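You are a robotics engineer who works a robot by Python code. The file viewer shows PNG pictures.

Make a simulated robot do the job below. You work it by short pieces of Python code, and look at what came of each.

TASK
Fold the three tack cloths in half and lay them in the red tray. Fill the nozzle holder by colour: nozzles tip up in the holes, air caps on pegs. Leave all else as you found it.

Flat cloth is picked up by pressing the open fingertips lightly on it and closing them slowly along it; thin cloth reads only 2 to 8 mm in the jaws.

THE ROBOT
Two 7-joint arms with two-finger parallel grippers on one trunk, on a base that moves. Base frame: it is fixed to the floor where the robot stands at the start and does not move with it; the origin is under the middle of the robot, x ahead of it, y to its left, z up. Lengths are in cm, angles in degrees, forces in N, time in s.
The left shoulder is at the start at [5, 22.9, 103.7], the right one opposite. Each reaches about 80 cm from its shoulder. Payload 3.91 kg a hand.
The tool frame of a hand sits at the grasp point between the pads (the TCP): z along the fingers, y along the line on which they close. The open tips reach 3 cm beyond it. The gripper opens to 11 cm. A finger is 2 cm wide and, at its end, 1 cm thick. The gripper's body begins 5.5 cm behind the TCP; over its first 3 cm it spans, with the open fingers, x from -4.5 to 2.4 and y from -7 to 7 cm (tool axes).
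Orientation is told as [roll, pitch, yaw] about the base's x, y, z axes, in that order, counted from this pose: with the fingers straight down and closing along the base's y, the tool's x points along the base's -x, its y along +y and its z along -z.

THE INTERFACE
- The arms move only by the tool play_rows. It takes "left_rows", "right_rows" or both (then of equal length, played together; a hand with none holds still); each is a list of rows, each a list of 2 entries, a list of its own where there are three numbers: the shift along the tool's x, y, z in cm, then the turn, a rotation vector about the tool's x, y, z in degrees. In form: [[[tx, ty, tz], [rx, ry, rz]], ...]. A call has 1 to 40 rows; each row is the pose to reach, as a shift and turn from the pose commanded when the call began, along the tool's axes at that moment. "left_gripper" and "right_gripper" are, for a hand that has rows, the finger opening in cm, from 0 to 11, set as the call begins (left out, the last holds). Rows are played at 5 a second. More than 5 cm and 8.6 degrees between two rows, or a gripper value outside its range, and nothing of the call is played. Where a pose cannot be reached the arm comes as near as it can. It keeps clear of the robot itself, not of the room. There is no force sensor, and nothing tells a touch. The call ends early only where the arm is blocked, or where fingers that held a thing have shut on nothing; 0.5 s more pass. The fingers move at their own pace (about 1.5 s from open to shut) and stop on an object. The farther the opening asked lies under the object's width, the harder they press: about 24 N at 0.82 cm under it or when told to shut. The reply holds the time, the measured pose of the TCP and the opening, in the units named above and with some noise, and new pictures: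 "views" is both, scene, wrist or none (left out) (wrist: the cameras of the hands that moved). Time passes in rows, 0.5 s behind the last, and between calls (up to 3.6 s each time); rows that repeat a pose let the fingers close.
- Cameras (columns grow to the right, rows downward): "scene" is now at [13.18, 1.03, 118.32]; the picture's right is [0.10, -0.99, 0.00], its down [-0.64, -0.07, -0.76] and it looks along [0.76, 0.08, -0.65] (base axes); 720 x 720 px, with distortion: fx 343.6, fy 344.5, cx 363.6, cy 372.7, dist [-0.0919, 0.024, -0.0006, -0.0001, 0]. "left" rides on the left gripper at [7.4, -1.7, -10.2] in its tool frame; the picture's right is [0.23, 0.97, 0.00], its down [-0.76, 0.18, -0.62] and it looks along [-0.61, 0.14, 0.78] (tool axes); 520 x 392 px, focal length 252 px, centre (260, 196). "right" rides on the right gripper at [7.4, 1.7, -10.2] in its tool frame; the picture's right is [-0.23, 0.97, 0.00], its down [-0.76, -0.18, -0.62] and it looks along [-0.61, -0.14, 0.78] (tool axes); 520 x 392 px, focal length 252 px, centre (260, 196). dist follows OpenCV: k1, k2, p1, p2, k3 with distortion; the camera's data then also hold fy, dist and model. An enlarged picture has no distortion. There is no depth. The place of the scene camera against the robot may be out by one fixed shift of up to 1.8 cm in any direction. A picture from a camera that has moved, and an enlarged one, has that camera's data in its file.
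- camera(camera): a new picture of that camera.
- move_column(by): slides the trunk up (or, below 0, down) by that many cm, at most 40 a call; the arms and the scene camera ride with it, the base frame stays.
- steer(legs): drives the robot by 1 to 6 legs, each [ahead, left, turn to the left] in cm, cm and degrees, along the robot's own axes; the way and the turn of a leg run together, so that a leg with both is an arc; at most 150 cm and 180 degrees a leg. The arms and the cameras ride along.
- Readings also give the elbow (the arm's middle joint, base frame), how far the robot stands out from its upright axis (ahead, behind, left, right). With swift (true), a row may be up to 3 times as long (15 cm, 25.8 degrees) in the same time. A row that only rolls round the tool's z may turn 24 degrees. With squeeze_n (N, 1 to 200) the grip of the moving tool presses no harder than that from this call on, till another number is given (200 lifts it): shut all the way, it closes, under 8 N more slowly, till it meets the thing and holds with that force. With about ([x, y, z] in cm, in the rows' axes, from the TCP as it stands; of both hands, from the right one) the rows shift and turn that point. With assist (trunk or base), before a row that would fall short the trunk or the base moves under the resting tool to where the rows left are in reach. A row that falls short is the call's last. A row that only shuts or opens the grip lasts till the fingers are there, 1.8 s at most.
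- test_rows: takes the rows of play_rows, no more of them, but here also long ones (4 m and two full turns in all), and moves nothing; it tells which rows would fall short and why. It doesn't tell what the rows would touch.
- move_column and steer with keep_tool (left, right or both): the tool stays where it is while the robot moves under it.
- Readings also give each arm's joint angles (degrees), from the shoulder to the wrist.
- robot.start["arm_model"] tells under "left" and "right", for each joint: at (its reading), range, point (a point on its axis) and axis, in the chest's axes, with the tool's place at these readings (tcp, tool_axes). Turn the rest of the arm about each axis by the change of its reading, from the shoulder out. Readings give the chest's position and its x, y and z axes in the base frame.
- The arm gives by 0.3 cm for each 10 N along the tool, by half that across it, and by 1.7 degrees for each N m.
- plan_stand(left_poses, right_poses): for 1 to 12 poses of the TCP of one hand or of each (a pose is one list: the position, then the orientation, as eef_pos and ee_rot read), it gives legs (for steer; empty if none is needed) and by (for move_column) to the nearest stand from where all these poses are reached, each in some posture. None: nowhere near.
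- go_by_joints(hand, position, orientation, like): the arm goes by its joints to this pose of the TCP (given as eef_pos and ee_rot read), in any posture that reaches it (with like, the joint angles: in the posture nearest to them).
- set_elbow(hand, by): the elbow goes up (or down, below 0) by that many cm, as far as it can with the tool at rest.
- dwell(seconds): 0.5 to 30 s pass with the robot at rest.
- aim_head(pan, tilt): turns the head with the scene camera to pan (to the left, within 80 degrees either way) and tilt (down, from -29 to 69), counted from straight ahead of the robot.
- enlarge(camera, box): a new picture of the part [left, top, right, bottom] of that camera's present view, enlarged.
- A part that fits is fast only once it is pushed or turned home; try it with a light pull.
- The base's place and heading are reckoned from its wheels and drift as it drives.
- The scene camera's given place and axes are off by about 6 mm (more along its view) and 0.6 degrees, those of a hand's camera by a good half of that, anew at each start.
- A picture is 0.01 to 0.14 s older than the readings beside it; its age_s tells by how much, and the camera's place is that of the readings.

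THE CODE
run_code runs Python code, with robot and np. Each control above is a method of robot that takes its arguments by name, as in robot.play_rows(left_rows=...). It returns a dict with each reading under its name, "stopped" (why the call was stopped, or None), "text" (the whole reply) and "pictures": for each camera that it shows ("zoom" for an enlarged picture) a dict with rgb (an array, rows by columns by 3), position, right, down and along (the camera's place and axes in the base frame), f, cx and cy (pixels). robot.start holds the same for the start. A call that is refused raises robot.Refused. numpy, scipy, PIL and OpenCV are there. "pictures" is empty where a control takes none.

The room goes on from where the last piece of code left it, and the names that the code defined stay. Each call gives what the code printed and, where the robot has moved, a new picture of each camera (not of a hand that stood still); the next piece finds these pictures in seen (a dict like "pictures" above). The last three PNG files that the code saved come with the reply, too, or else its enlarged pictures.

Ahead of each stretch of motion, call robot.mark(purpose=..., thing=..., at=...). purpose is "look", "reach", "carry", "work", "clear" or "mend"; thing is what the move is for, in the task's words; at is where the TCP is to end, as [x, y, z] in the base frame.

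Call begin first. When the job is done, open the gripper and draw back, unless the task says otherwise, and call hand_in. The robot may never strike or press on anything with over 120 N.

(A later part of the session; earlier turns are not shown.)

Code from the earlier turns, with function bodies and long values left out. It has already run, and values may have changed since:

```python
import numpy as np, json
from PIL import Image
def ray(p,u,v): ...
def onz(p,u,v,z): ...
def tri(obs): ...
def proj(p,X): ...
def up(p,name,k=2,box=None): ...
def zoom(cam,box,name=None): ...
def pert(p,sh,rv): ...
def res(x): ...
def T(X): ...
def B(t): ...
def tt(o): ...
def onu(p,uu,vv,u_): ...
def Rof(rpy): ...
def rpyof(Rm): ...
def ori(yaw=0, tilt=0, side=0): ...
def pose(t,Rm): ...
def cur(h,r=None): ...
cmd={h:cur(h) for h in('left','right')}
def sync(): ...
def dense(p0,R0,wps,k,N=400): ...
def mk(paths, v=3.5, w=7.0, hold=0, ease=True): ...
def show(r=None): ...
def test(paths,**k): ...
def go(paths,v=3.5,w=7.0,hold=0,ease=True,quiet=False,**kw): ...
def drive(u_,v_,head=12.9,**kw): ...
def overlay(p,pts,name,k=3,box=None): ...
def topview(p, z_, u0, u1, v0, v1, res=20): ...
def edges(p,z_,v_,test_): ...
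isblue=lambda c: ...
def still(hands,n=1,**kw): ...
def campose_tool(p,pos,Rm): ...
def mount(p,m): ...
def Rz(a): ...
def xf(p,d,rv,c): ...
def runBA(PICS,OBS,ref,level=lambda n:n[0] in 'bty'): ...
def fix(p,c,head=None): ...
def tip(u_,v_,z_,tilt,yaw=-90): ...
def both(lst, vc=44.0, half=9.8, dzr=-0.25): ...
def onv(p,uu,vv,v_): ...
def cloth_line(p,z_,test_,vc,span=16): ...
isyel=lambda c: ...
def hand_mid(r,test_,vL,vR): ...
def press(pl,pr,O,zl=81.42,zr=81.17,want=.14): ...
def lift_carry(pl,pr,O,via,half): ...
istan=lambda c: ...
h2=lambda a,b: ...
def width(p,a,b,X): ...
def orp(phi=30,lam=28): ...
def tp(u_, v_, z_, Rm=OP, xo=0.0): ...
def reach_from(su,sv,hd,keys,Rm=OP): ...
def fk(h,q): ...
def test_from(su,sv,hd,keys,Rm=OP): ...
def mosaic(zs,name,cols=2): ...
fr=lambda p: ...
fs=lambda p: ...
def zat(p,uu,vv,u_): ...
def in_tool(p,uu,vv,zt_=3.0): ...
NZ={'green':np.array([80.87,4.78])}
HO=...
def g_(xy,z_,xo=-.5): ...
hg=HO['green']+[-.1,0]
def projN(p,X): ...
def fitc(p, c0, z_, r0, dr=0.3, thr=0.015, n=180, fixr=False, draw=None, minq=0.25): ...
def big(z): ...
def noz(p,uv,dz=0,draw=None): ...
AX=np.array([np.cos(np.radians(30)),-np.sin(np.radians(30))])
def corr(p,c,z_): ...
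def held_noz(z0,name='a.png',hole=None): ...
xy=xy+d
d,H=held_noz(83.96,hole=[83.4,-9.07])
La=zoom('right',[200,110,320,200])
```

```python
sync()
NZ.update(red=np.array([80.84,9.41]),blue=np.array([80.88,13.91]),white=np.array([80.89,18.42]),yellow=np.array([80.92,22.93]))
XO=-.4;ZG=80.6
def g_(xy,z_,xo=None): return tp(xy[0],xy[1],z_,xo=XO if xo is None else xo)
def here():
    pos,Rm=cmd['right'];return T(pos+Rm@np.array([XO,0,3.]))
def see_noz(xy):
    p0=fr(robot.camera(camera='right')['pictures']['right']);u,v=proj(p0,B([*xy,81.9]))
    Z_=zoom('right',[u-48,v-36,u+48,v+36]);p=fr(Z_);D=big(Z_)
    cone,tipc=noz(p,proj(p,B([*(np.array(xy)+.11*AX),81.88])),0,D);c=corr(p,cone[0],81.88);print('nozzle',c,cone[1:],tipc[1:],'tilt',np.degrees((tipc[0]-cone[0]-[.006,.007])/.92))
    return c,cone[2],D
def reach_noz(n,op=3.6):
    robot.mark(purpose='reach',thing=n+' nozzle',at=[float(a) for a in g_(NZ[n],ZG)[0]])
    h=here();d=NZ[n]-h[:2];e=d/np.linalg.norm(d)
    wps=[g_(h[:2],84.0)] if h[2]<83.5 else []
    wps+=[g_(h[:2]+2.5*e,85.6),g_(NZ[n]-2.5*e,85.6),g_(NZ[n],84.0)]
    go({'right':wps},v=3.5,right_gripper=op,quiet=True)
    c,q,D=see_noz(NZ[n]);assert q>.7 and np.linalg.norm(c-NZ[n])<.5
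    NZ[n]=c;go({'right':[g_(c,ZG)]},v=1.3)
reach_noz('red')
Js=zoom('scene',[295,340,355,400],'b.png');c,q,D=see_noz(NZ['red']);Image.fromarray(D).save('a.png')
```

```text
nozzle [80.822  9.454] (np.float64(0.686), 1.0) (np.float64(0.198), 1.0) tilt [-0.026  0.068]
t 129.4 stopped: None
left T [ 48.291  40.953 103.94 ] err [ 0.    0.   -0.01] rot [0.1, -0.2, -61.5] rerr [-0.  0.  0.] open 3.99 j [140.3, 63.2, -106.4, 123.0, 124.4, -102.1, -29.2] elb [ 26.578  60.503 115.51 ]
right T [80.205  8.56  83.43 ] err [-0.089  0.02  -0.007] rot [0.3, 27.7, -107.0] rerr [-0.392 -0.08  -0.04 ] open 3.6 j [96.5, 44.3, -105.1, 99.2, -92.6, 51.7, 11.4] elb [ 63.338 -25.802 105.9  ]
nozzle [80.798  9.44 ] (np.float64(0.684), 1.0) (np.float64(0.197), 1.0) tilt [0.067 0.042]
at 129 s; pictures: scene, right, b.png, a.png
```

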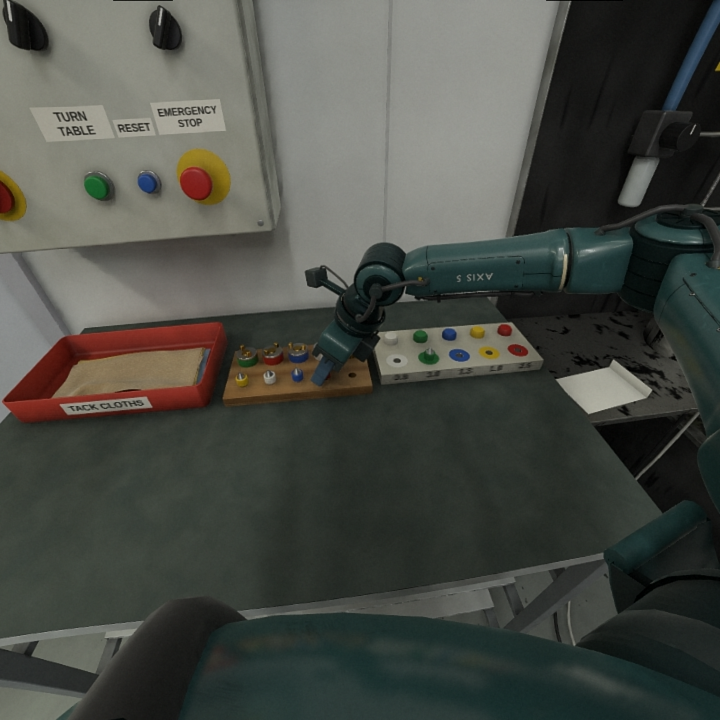

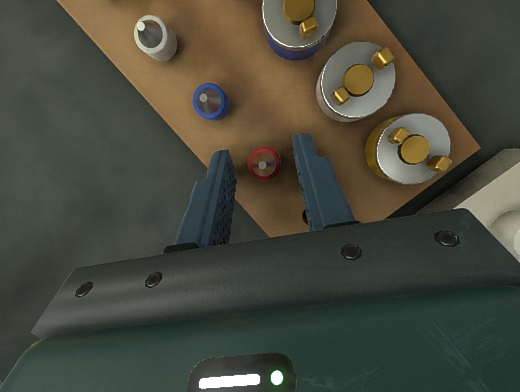

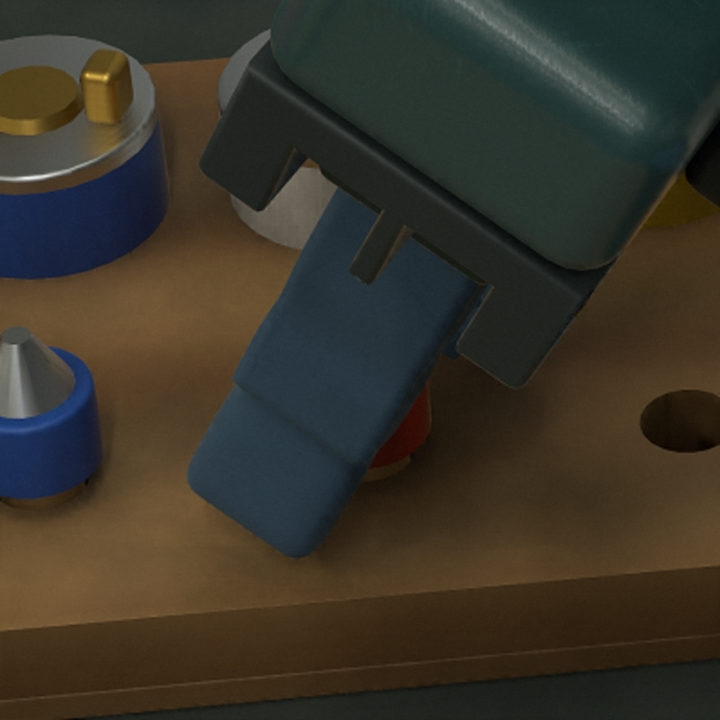

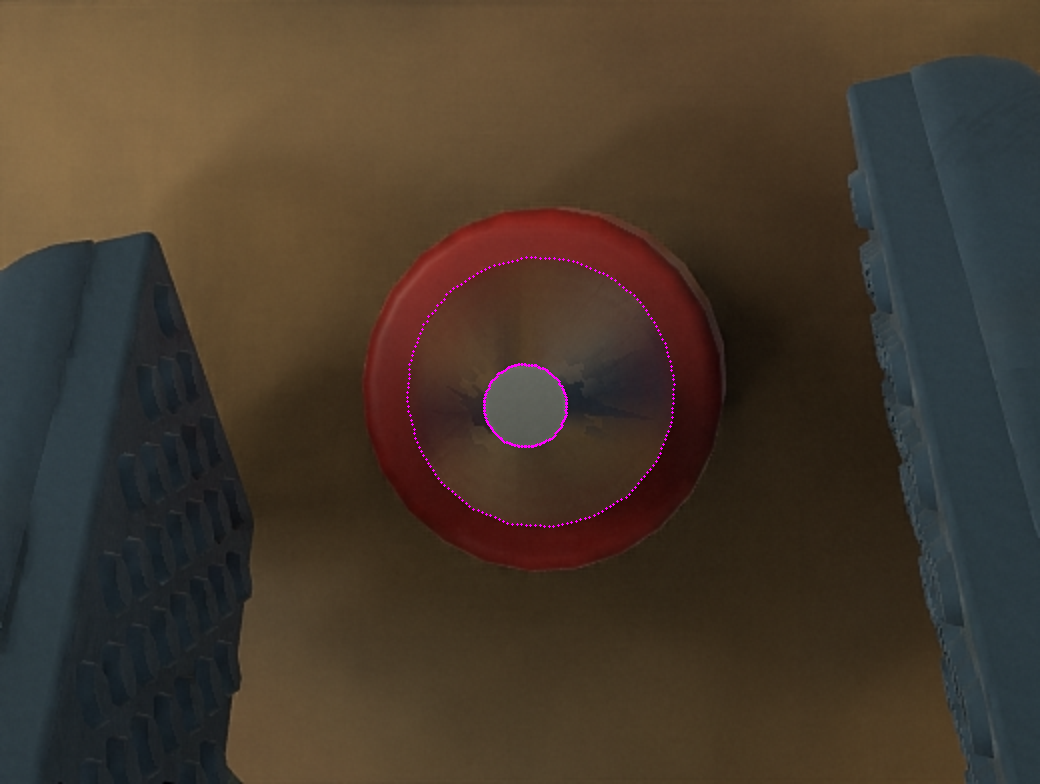

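```python
HOFF=np.array([.17,.27])
def grip_carry_noz(n):
    r=still(['right'],1,right_gripper=0,squeeze_n=15);assert 1.55<r['right_opening']<2.0
    z0=cur('right')[0][2];c=NZ[n];H=HO[n]+HOFF;e=(H-c)/np.linalg.norm(H-c)
    robot.mark(purpose='carry',thing=n+' nozzle',at=[float(a) for a in g_(H,ZG+.5)[0]])
    go({'right':[g_(c,ZG+2.2)]},v=1.2,quiet=True) if False else None
    r=go({'right':[g_(c,ZG+1.2),g_(c,ZG+2.6),g_(c+2.5*e,ZG+5.3),g_(H-2.5*e,ZG+5.3),g_(H,ZG+3.3),g_(H,ZG+2.4)]},v=2.6)
    return z0,H
def held_noz(z0,name='a.png',hole=None):
    Z_=zoom('right',[200,110,320,200]);p=fr(Z_);D=big(Z_);lift=cur('right')[0][2]-z0
    cone,tipc=noz(p,(279,235),lift,D);tilt=(tipc[0]-cone[0]-[.006,.007])/.92
    stem=corr(p,cone[0],81.88+lift)-2.5*tilt
    ring=fitc(p,np.array(hole)+[.05,-.1],80.75,1.855,dr=.4,draw=D,fixr=True);H=corr(p,ring[0],80.75)
    print('cone',cone,'tip',tipc[1:],'tilt deg',np.degrees(tilt),'ring',ring,'hole',H,'move',H-stem)
    Image.fromarray(D).save(name);return H-stem,H
def szoom(X,name,w=30):
    p=fs(robot.camera(camera='scene')['pictures']['scene']);u,v=proj(p,B(X));return zoom('scene',[u-w,v-w,u+w,v+w],name)
z0,xy=grip_carry_noz('red')
d,H=held_noz(z0,hole=xy);Ks=szoom([*H,82],'b.png')
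```

```text
t 130.6 stopped: None
left T [ 48.291  40.953 103.94 ] err [ 0.    0.   -0.01] rot [0.1, -0.2, -61.5] rerr [-0.  0.  0.] open 3.99 j [140.3, 63.2, -106.4, 123.0, 124.4, -102.1, -29.2] elb [ 26.578  60.503 115.51 ]
right T [80.198  8.572 83.42 ] err [-0.097  0.032 -0.017] rot [0.3, 27.7, -107.0] rerr [-0.392 -0.08  -0.04 ] open 1.78 j [96.5, 44.3, -105.1, 99.2, -92.7, 51.7, 11.4] elb [ 63.338 -25.802 105.9  ]
t 134.6 stopped: None
left T [ 48.291  40.953 103.95 ] err [0. 0. 0.] rot [0.1, -0.2, -61.5] rerr [-0.  0.  0.] open 3.99 j [140.5, 63.1, -106.3, 122.7, 124.7, -102.3, -29.2] elb [ 26.554  60.488 115.31 ]
right T [ 82.78  -27.187  85.85 ] err [-0.013 -0.04   0.013] rot [-0.1, 27.6, -107.0] rerr [-0.302  0.276  0.147] open 1.78 j [97.3, 83.0, -99.8, 82.4, -67.9, 68.9, -50.1] elb [ 48.919 -40.339 103.9  ]
cone (array([ 83.45 , -26.331]), np.float64(0.677), 0.97) tip (np.float64(0.196), 1.0) tilt deg [0.059 0.459] ring (array([ 83.547, -26.394]), np.float64(1.855), 0.63) hole [ 83.488 -26.3  ] move [0.144 0.004]
at 135 s; pictures: scene, right, a.png, b.png
```

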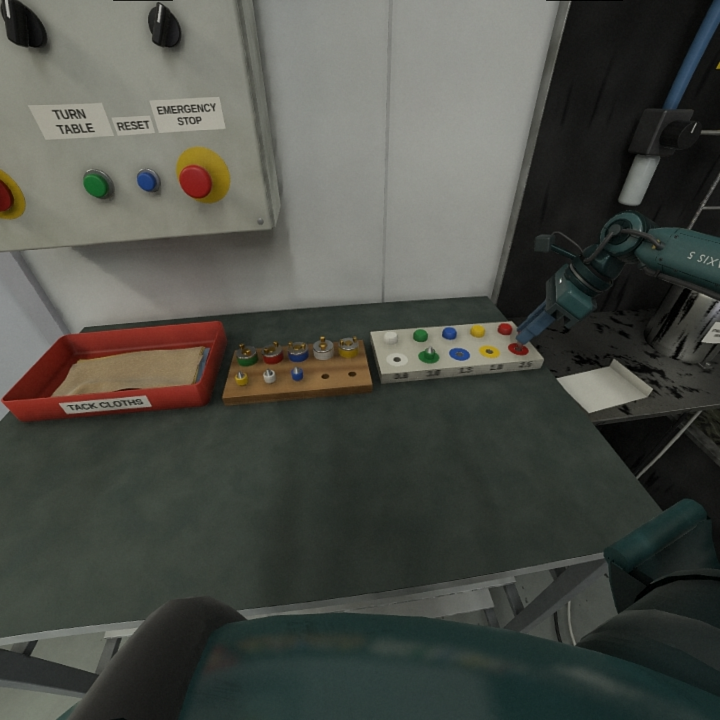

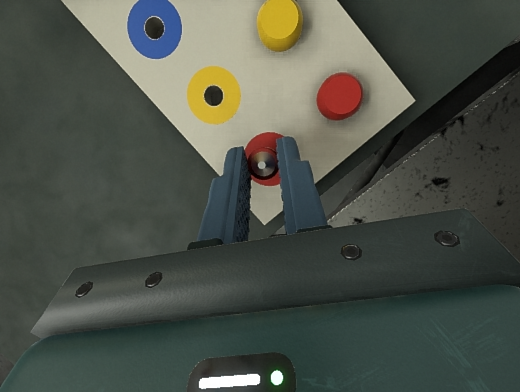

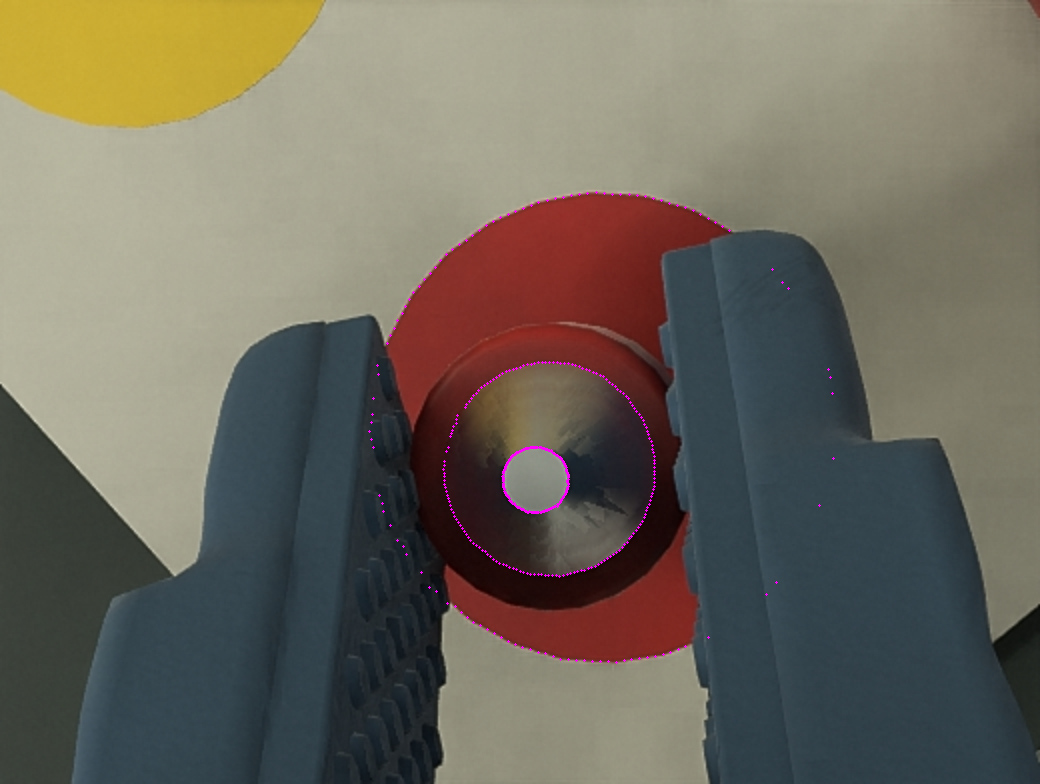

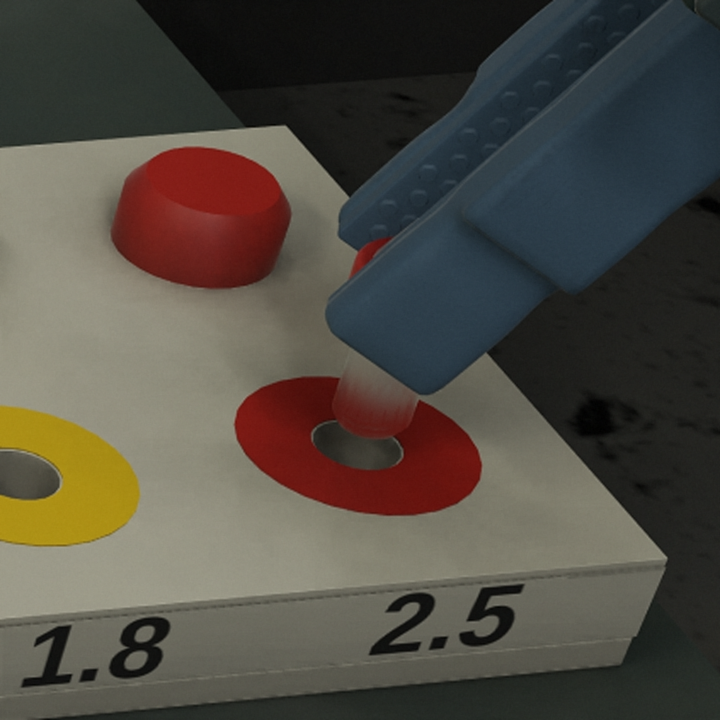

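```python
xy=xy+d
r=go({'right':[g_(xy,ZG+2.15),g_(xy,ZG+2.1),g_(xy,81.1)]},v=.45)
d,H=held_noz(z0,hole=xy);Ks=szoom([*H,82],'b.png')
```

```text
t 136.3 stopped: None
left T [ 48.291  40.953 103.94 ] err [ 0.    0.   -0.01] rot [0.1, -0.2, -61.5] rerr [-0.  0.  0.] open 3.99 j [140.5, 63.1, -106.3, 122.7, 124.7, -102.3, -29.2] elb [ 26.561  60.384 115.31 ]
right T [ 82.949 -27.164  83.99 ] err [ 0.013 -0.022  0.053] rot [-0.1, 27.6, -107.0] rerr [-0.302  0.276  0.147] open 1.78 j [94.9, 82.6, -100.6, 81.9, -67.2, 66.0, -51.4] elb [ 49.151 -40.177 103.68 ]
cone (array([ 83.602, -26.297]), np.float64(0.678), 0.97) tip (np.float64(0.196), 1.0) tilt deg [0.098 0.438] ring (array([ 83.569, -26.395]), np.float64(1.855), 0.54) hole [ 83.487 -26.325] move [-0.007 -0.055]
at 136 s; pictures: scene, right, a.png, b.png
```

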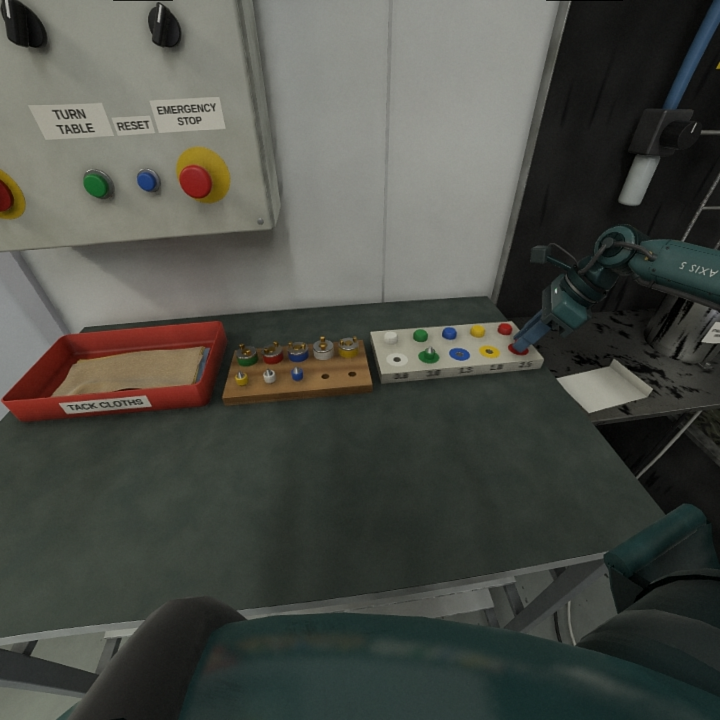

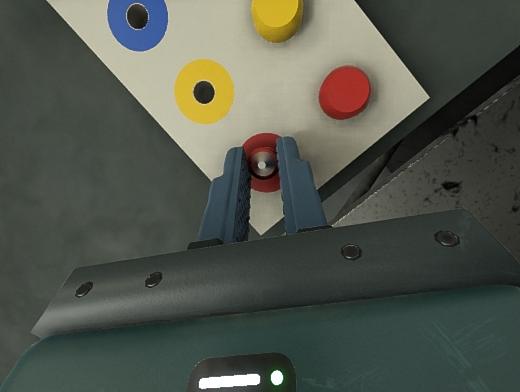

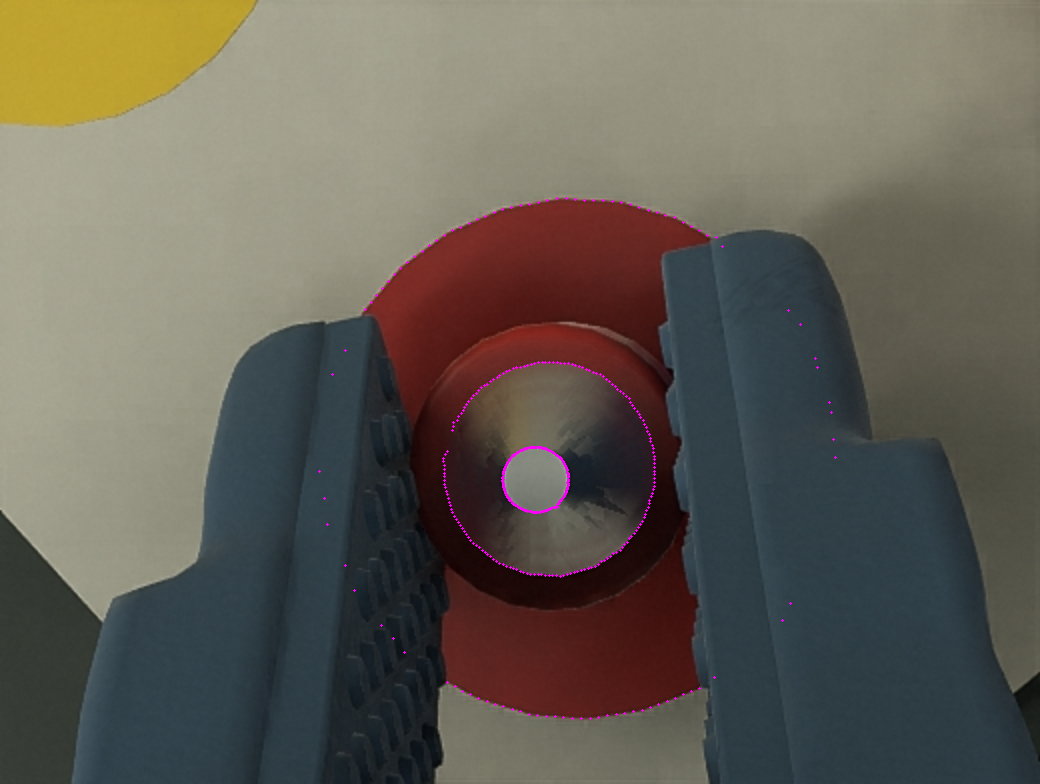

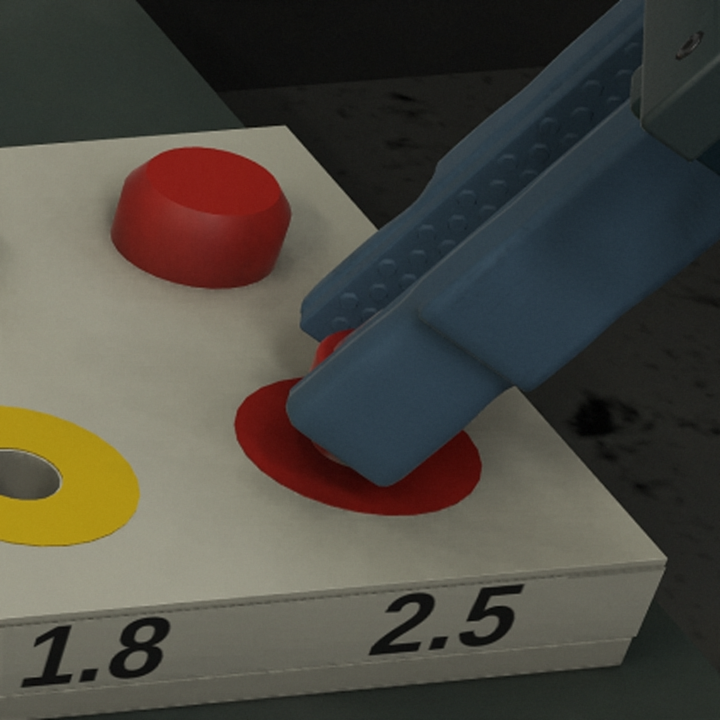

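```python
def release(thing,op,z_=84.0):
    h=here();robot.mark(purpose='clear',thing=thing,at=[float(a) for a in g_(h[:2],z_)[0]])
    still(['right'],1,right_gripper=op,squeeze_n=200)
    Z_=zoom('right',[200,110,320,200]);return Z_
Zr=release('red nozzle',3.6)
p=fr(Zr);print('seated?',noz(p,(279,235),0.07))
reach_noz('blue')
c,q,D=see_noz(NZ['blue']);Image.fromarray(D).save('a.png');Sb2=zoom('scene',[380,290,550,460],'b.png')
```

```text
t 136.8 stopped: None
left T [ 48.291  40.953 103.94 ] err [ 0.    0.   -0.01] rot [0.1, -0.2, -61.5] rerr [-0.  0.  0.] open 3.99 j [140.5, 63.1, -106.3, 122.7, 124.7, -102.3, -29.2] elb [ 26.561  60.384 115.31 ]
right T [ 82.949 -27.164  83.98 ] err [ 0.013 -0.022  0.043] rot [-0.1, 27.6, -107.1] rerr [-0.302  0.277  0.047] open 3.6 j [94.9, 82.5, -100.6, 81.8, -67.2, 66.0, -51.4] elb [ 49.151 -40.177 103.68 ]
seated? ((array([ 83.569, -26.333]), np.float64(0.688), 1.0), (array([ 83.572, -26.331]), np.float64(0.199), 1.0))
nozzle [80.809 14.037] (np.float64(0.685), 1.0) (np.float64(0.197), 1.0) tilt [-0.028  0.113]
t 141.5 stopped: None
left T [ 48.294  40.962 103.94 ] err [ 0.002  0.01  -0.01 ] rot [0.1, -0.2, -61.5] rerr [-0.  0.  0.] open 3.99 j [140.4, 63.2, -106.4, 123.0, 124.4, -102.1, -29.2] elb [ 26.574  60.484 115.51 ]
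right T [80.199 13.147 83.37 ] err [-0.082  0.024 -0.067] rot [-0.2, 27.5, -107.2] rerr [-0.344  0.404 -0.007] open 3.6 j [96.5, 36.4, -105.2, 94.5, -92.5, 51.5, 15.1] elb [ 64.868 -21.853 106.2  ]
nozzle [80.804 14.026] (np.float64(0.683), 1.0) (np.float64(0.196), 1.0) tilt [0.146 0.115]
at 142 s; pictures: scene, right, a.png, b.png
```

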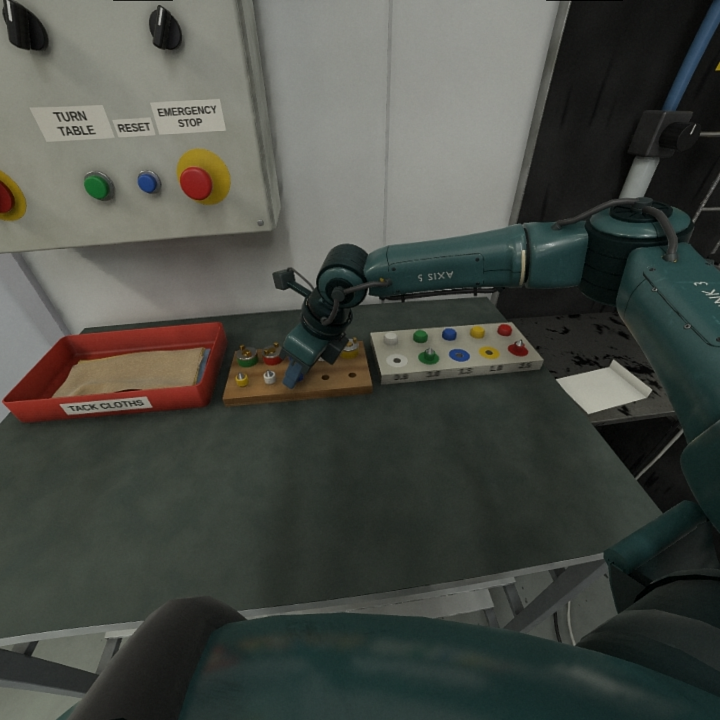

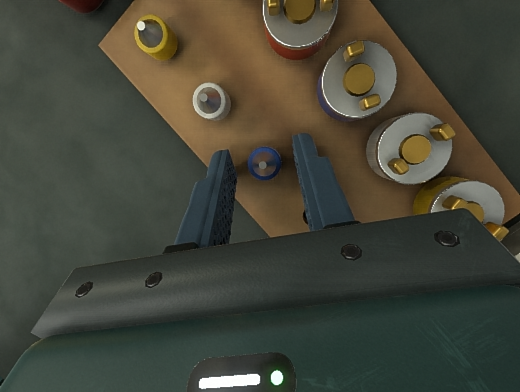

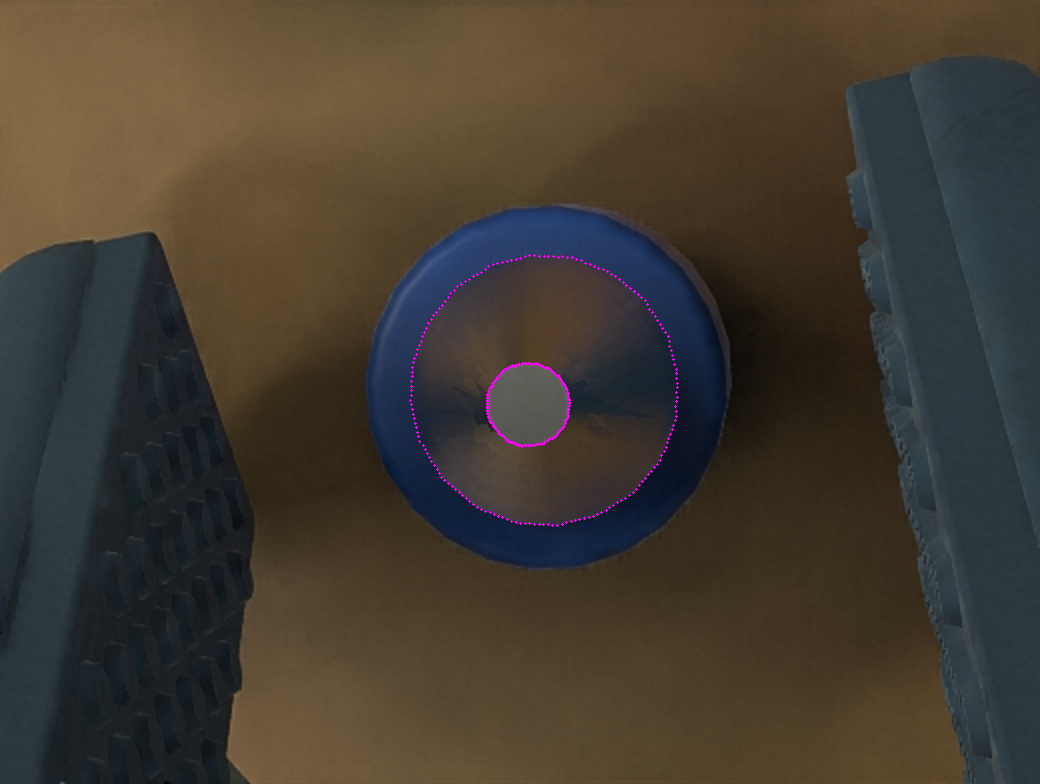

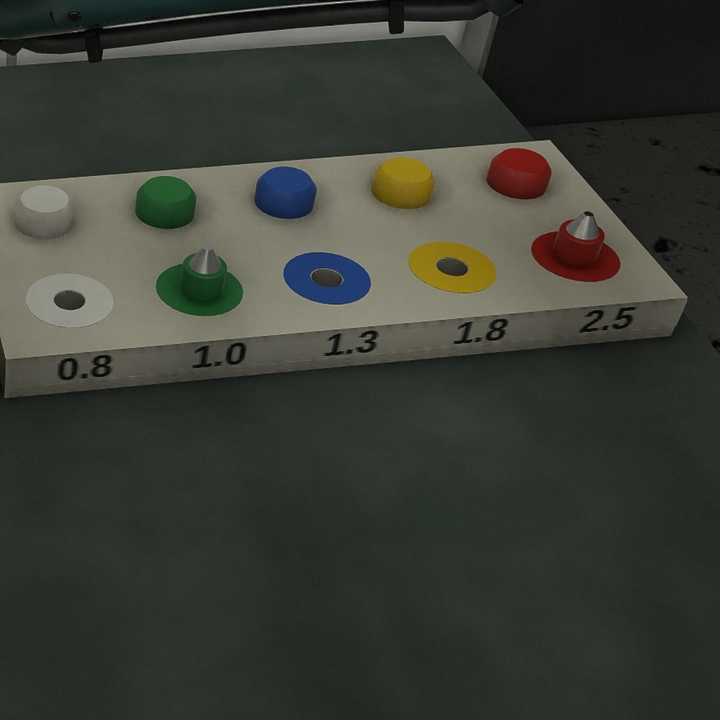

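```python
HO.update(green=np.array([83.32,-9.01]),red=np.array([83.49,-26.31]),blue=np.array([83.375,-14.78]),yellow=np.array([83.43,-20.54]),white=np.array([83.27,-3.24]));HOFF=np.array([0,0.])
z0,xy=grip_carry_noz('blue')
d,H=held_noz(z0,hole=xy);Ks=szoom([*H,82],'b.png')
```

```text
t 142.8 stopped: None
left T [ 48.291  40.953 103.94 ] err [ 0.    0.   -0.01] rot [0.1, -0.2, -61.5] rerr [-0.  0.  0.] open 3.99 j [140.4, 63.2, -106.4, 123.0, 124.4, -102.1, -29.2] elb [ 26.574  60.484 115.51 ]
right T [80.207 13.135 83.37 ] err [-0.075  0.012 -0.067] rot [-0.1, 27.5, -107.2] rerr [-0.388  0.327 -0.053] open 1.78 j [96.5, 36.4, -105.2, 94.5, -92.6, 51.5, 15.1] elb [ 64.868 -21.853 106.2  ]
t 146.2 stopped: None
left T [ 48.294  40.962 103.94 ] err [ 0.002  0.01  -0.01 ] rot [0.1, -0.2, -61.5] rerr [-0.  0.  0.] open 3.99 j [140.3, 63.2, -106.4, 123.1, 124.4, -102.0, -29.2] elb [ 26.574  60.484 115.51 ]
right T [ 82.855 -15.704  85.87 ] err [ 0.008 -0.01   0.033] rot [0.0, 27.7, -107.0] rerr [-0.26  0.15  0.1 ] open 1.78 j [99.1, 75.3, -102.9, 94.3, -74.4, 61.2, -30.4] elb [ 52.471 -38.27  104.91 ]
cone (array([ 83.518, -14.833]), np.float64(0.684), 0.96) tip (np.float64(0.198), 1.0) tilt deg [-0.278  0.219] ring (array([ 83.426, -14.853]), np.float64(1.855), 0.58) hole [ 83.368 -14.758] move [-0.059  0.038]
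at 146 s; pictures: scene, right, a.png, b.png
```

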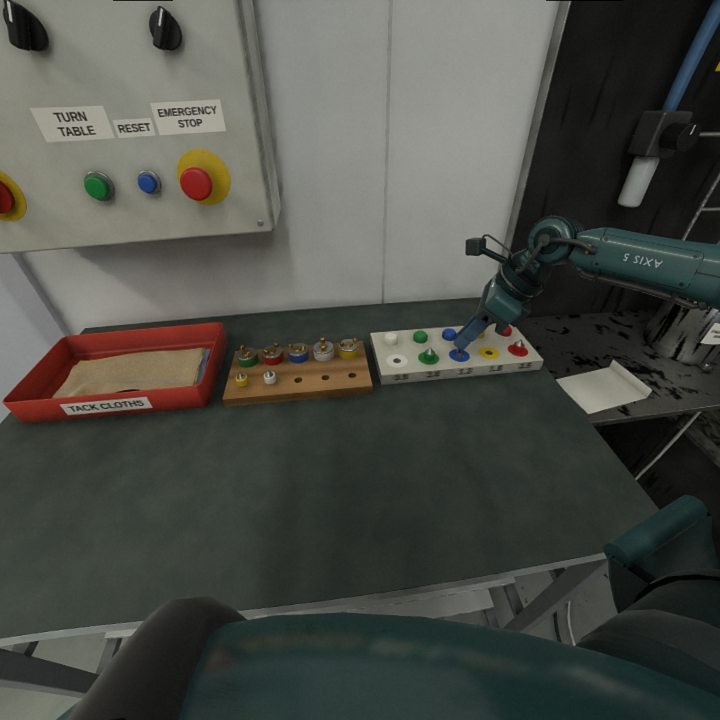

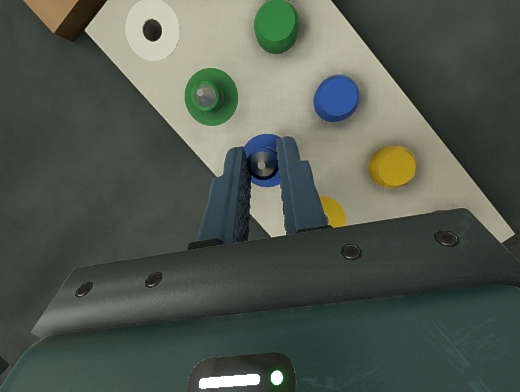

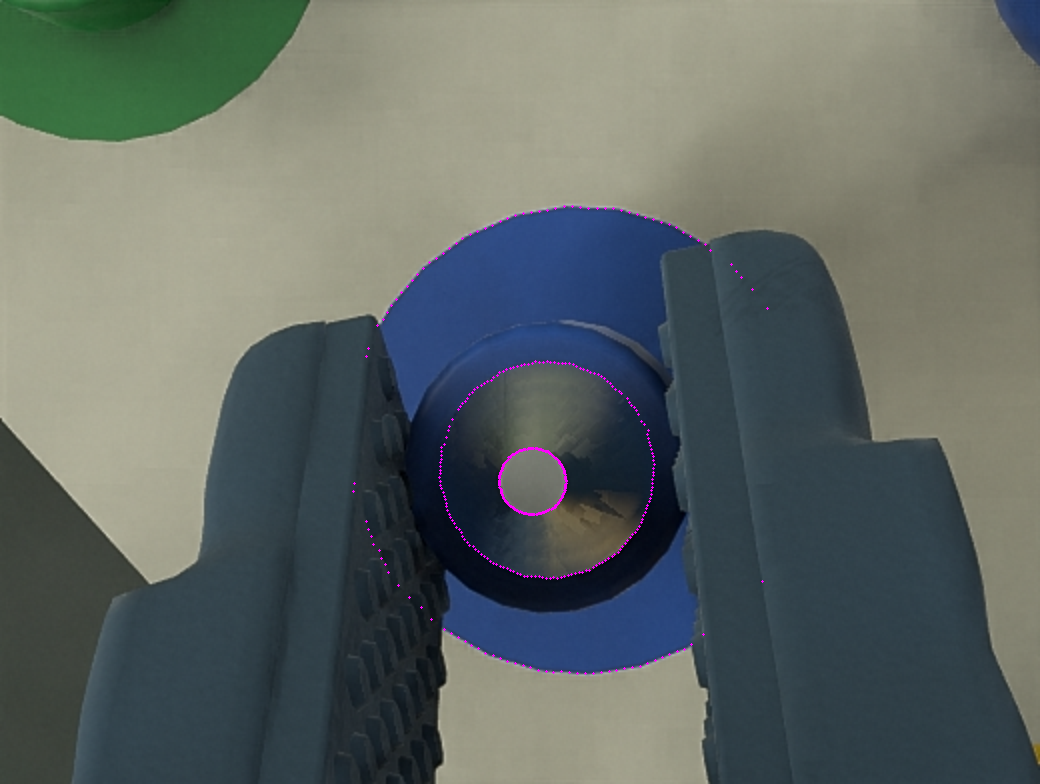

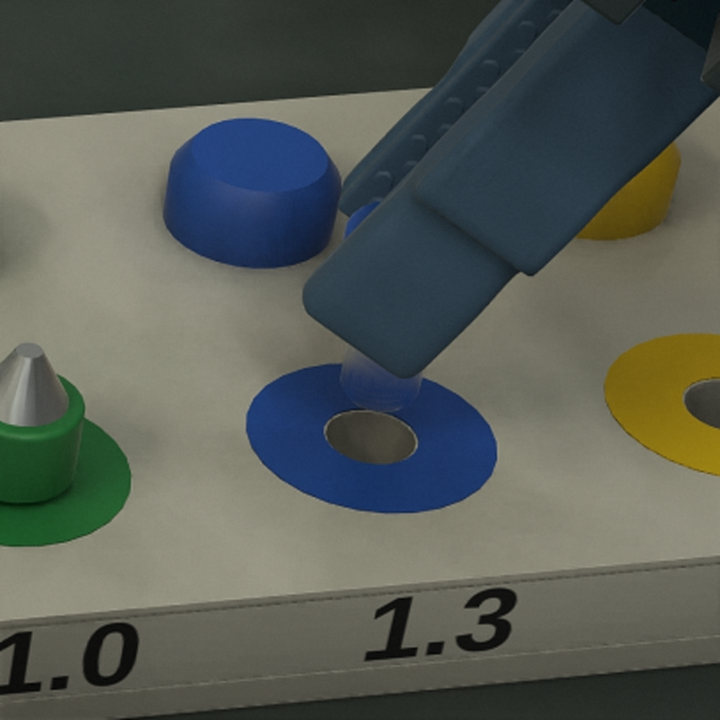

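```python
def insert_noz(n,xy,d,z0):
    xy=xy+d
    r=go({'right':[g_(xy,ZG+2.1),g_(xy,81.1)]},v=.5)
    assert r['stopped'] is None and r['right_opening']>1.55 and cur('right')[0][2]-cmd['right'][0][2]<.15
    d2,H=held_noz(z0,hole=xy);assert np.linalg.norm(d2)<.15
    Zr=release(n+' nozzle',3.6);print('seated?',noz(fr(Zr),(279,235),0.07))
insert_noz('blue',xy,d,z0)
NZ['white']=np.array([80.8,18.6]);NZ['yellow']=np.array([80.8,23.15])
reach_noz('white')
z0,xy=grip_carry_noz('white')
d,H=held_noz(z0,hole=xy);Ks=szoom([*H,82],'b.png')
```

```text
t 147.7 stopped: None
left T [ 48.291  40.953 103.94 ] err [ 0.    0.   -0.01] rot [0.1, -0.2, -61.5] rerr [-0.  0.  0.] open 3.99 j [140.3, 63.2, -106.4, 123.1, 124.4, -102.0, -29.2] elb [ 26.574  60.484 115.51 ]
right T [ 82.748 -15.679  83.97 ] err [-0.041 -0.024  0.033] rot [0.0, 27.6, -107.0] rerr [-0.347  0.2    0.1  ] open 1.78 j [96.8, 75.2, -103.6, 94.3, -74.9, 58.5, -31.0] elb [ 52.476 -38.292 104.48 ]
cone (array([ 83.387, -14.835]), np.float64(0.683), 0.92) tip (np.float64(0.197), 1.0) tilt deg [-0.279  0.404] ring (array([ 83.421, -14.86 ]), np.float64(1.855), 0.6) hole [ 83.339 -14.79 ] move [0.043 0.016]
t 148.3 stopped: None
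left T [ 48.291  40.953 103.94 ] err [ 0.    0.   -0.01] rot [0.1, -0.2, -61.5] rerr [-0.  0.  0.] open 3.99 j [140.3, 63.2, -106.4, 123.1, 124.4, -102.0, -29.2] elb [ 26.574  60.484 115.51 ]
right T [ 82.748 -15.679  83.97 ] err [-0.041 -0.024  0.033] rot [0.0, 27.6, -107.0] rerr [-0.347  0.2    0.1  ] open 3.56 j [96.8, 75.2, -103.6, 94.3, -74.9, 58.5, -31.0] elb [ 52.476 -38.292 104.48 ]
seated? ((array([ 83.381, -14.849]), np.float64(0.687), 0.99), (array([ 83.386, -14.845]), np.float64(0.198), 1.0))
nozzle [80.792 18.627] (np.float64(0.685), 1.0) (np.float64(0.197), 1.0) tilt [-0.006  0.118]
t 152.6 stopped: None
left T [ 48.291  40.953 103.95 ] err [0. 0. 0.] rot [0.1, -0.2, -61.5] rerr [-0.  0.  0.] open 3.99 j [140.4, 63.2, -106.4, 122.9, 124.5, -102.1, -29.2] elb [ 26.572  60.474 115.39 ]
right T [80.165 17.7   83.38 ] err [-0.1   -0.014 -0.057] rot [-0.1, 27.6, -107.2] rerr [-0.302  0.277 -0.053] open 3.56 j [96.8, 28.3, -105.9, 89.0, -92.0, 51.0, 18.1] elb [ 65.913 -17.651 106.51 ]
t 153.9 stopped: None
left T [ 48.291  40.953 103.94 ] err [ 0.    0.   -0.01] rot [0.1, -0.2, -61.5] rerr [-0.  0.  0.] open 3.99 j [140.4, 63.2, -106.4, 123.0, 124.5, -102.1, -29.2] elb [ 26.586  60.491 115.5  ]
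right T [80.157 17.712 83.37 ] err [-0.107 -0.002 -0.067] rot [-0.1, 27.5, -107.2] rerr [-0.388  0.327 -0.053] open 1.78 j [96.8, 28.3, -105.9, 89.1, -92.1, 51.0, 18.1] elb [ 65.962 -17.57  106.49 ]
t 157.0 stopped: None
left T [ 48.291  40.953 103.95 ] err [0. 0. 0.] rot [0.1, -0.2, -61.5] rerr [-0.  0.  0.] open 3.99 j [140.4, 63.2, -106.4, 123.0, 124.4, -102.1, -29.2] elb [ 26.586  60.491 115.5  ]
right T [82.664 -4.221 85.86 ] err [-0.078 -0.067  0.023] rot [-0.2, 27.7, -107.1] rerr [-0.171  0.303  0.093] open 1.78 j [98.6, 62.2, -103.1, 98.4, -81.4, 56.7, -11.2] elb [ 57.846 -33.746 105.69 ]
cone (array([83.325, -3.324]), np.float64(0.682), 0.98) tip (np.float64(0.197), 0.97) tilt deg [-0.203 -0.025] ring (array([83.312, -3.35 ]), np.float64(1.855), 0.59) hole [83.253 -3.256] move [0.023 0.022]
at 157 s; pictures: scene, right, a.png, b.png
```

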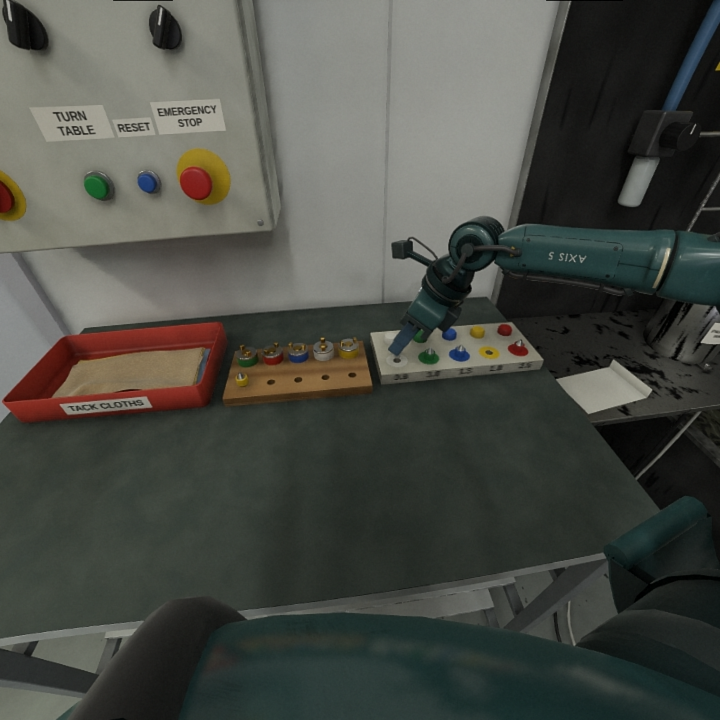

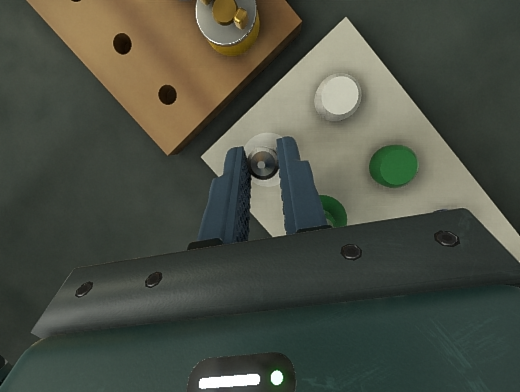

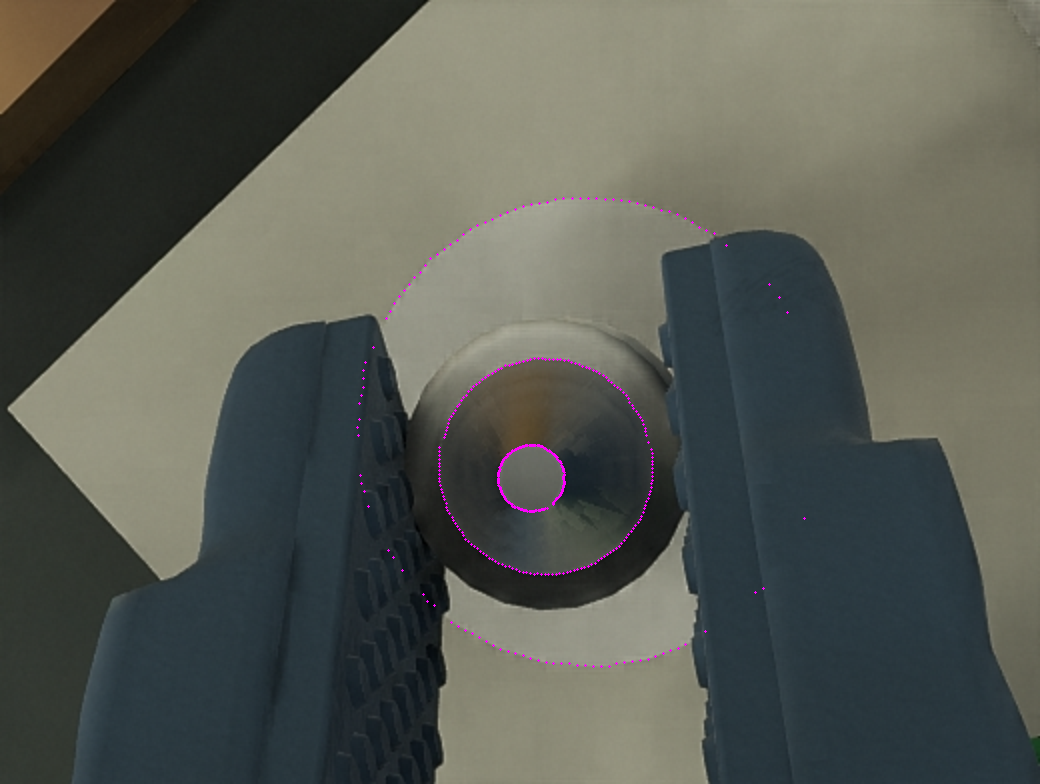

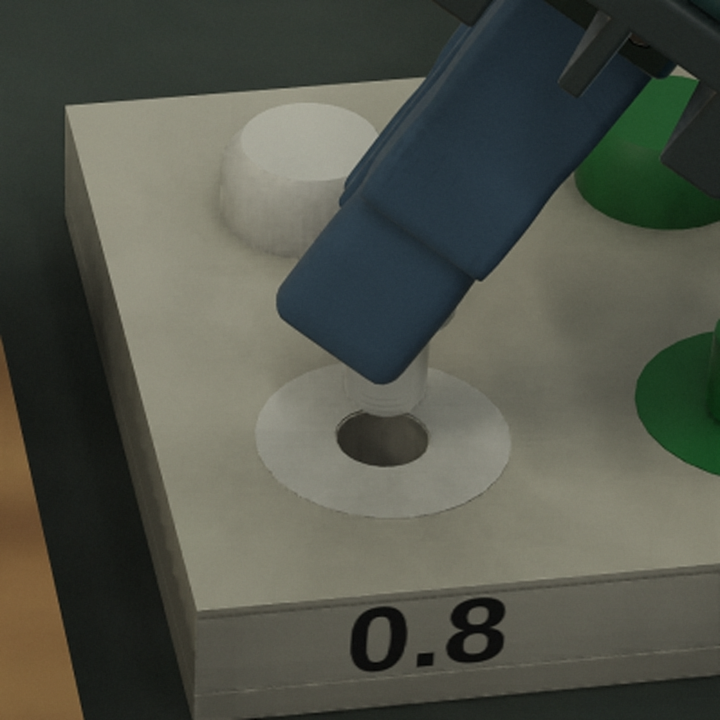

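```python
insert_noz('white',xy,d,z0)
NZ['yellow']=np.array([80.78,23.2])
reach_noz('yellow')
RY=robot.camera(camera='right')['pictures']['right']
z0,xy=grip_carry_noz('yellow')
d,H=held_noz(z0,hole=xy);Ks=szoom([*H,82],'b.png');up(RY,'c.png')
```

```text
t 158.5 stopped: None
left T [ 48.291  40.953 103.94 ] err [ 0.    0.   -0.01] rot [0.1, -0.2, -61.5] rerr [-0.  0.  0.] open 3.99 j [140.4, 63.2, -106.4, 123.0, 124.4, -102.1, -29.2] elb [ 26.586  60.491 115.5  ]
right T [82.719 -4.162 83.94 ] err [-0.047 -0.03   0.003] rot [-0.2, 27.8, -107.2] rerr [-0.085  0.253 -0.006] open 1.78 j [96.4, 61.8, -103.7, 98.0, -82.6, 54.3, -11.3] elb [ 58.076 -33.593 105.09 ]
cone (array([83.391, -3.253]), np.float64(0.684), 0.95) tip (np.float64(0.198), 0.97) tilt deg [-0.324 -0.024] ring (array([83.34, -3.34]), np.float64(1.855), 0.54) hole [83.257 -3.271] move [-0.044 -0.066]
t 159.3 stopped: None
left T [ 48.291  40.953 103.94 ] err [ 0.    0.   -0.01] rot [0.1, -0.2, -61.5] rerr [-0.  0.  0.] open 3.99 j [140.4, 63.2, -106.4, 123.0, 124.4, -102.1, -29.2] elb [ 26.586  60.491 115.5  ]
right T [82.719 -4.162 83.94 ] err [-0.047 -0.03   0.003] rot [-0.2, 27.8, -107.2] rerr [-0.085  0.253 -0.006] open 3.56 j [96.3, 61.8, -103.7, 98.0, -82.6, 54.3, -11.3] elb [ 58.076 -33.593 105.09 ]
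seated? ((array([83.384, -3.26 ]), np.float64(0.686), 0.94), (array([83.39 , -3.255]), np.float64(0.197), 0.98))
nozzle [80.819 23.217] (np.float64(0.685), 0.98) (np.float64(0.197), 1.0) tilt [0.005 0.157]
t 163.3 stopped: None
left T [ 48.294  40.962 103.94 ] err [ 0.002  0.01  -0.01 ] rot [0.1, -0.2, -61.5] rerr [-0.  0.  0.] open 3.99 j [140.4, 63.2, -106.4, 123.0, 124.4, -102.1, -29.2] elb [ 26.586  60.491 115.5  ]
right T [80.219 22.325 83.38 ] err [-0.073  0.022 -0.057] rot [-0.1, 27.5, -107.1] rerr [-0.389  0.327  0.047] open 3.56 j [95.6, 20.3, -104.7, 81.7, -91.6, 51.8, 19.0] elb [ 66.396 -13.258 106.1  ]
t 164.5 stopped: None
left T [ 48.291  40.953 103.94 ] err [ 0.    0.   -0.01] rot [0.1, -0.2, -61.5] rerr [-0.  0.  0.] open 3.99 j [140.4, 63.2, -106.4, 123.0, 124.4, -102.1, -29.2] elb [ 26.586  60.491 115.5  ]
right T [80.219 22.325 83.38 ] err [-0.073  0.022 -0.057] rot [-0.1, 27.6, -107.1] rerr [-0.302  0.277  0.047] open 1.78 j [95.6, 20.3, -104.7, 81.7, -91.6, 51.8, 19.0] elb [ 66.396 -13.258 106.1  ]
t 169.2 stopped: None
left T [ 48.291  40.953 103.94 ] err [ 0.    0.   -0.01] rot [0.1, -0.2, -61.5] rerr [-0.  0.  0.] open 3.99 j [140.4, 63.2, -106.4, 123.0, 124.4, -102.1, -29.2] elb [ 26.586  60.491 115.5  ]
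right T [ 82.844 -21.487  85.84 ] err [-0.059 -0.033  0.003] rot [0.1, 27.9, -106.9] rerr [-0.131 -0.027  0.153] open 1.78 j [95.8, 80.2, -98.8, 89.4, -71.4, 64.8, -40.4] elb [ 50.244 -39.617 104.22 ]
cone (array([ 83.517, -20.614]), np.float64(0.684), 0.98) tip (np.float64(0.198), 1.0) tilt deg [-0.902  0.375] ring (array([ 83.492, -20.641]), np.float64(1.855), 0.63) hole [ 83.433 -20.546] move [-0.02   0.038]
at 169 s; pictures: scene, right, a.png, b.png, c.png
```

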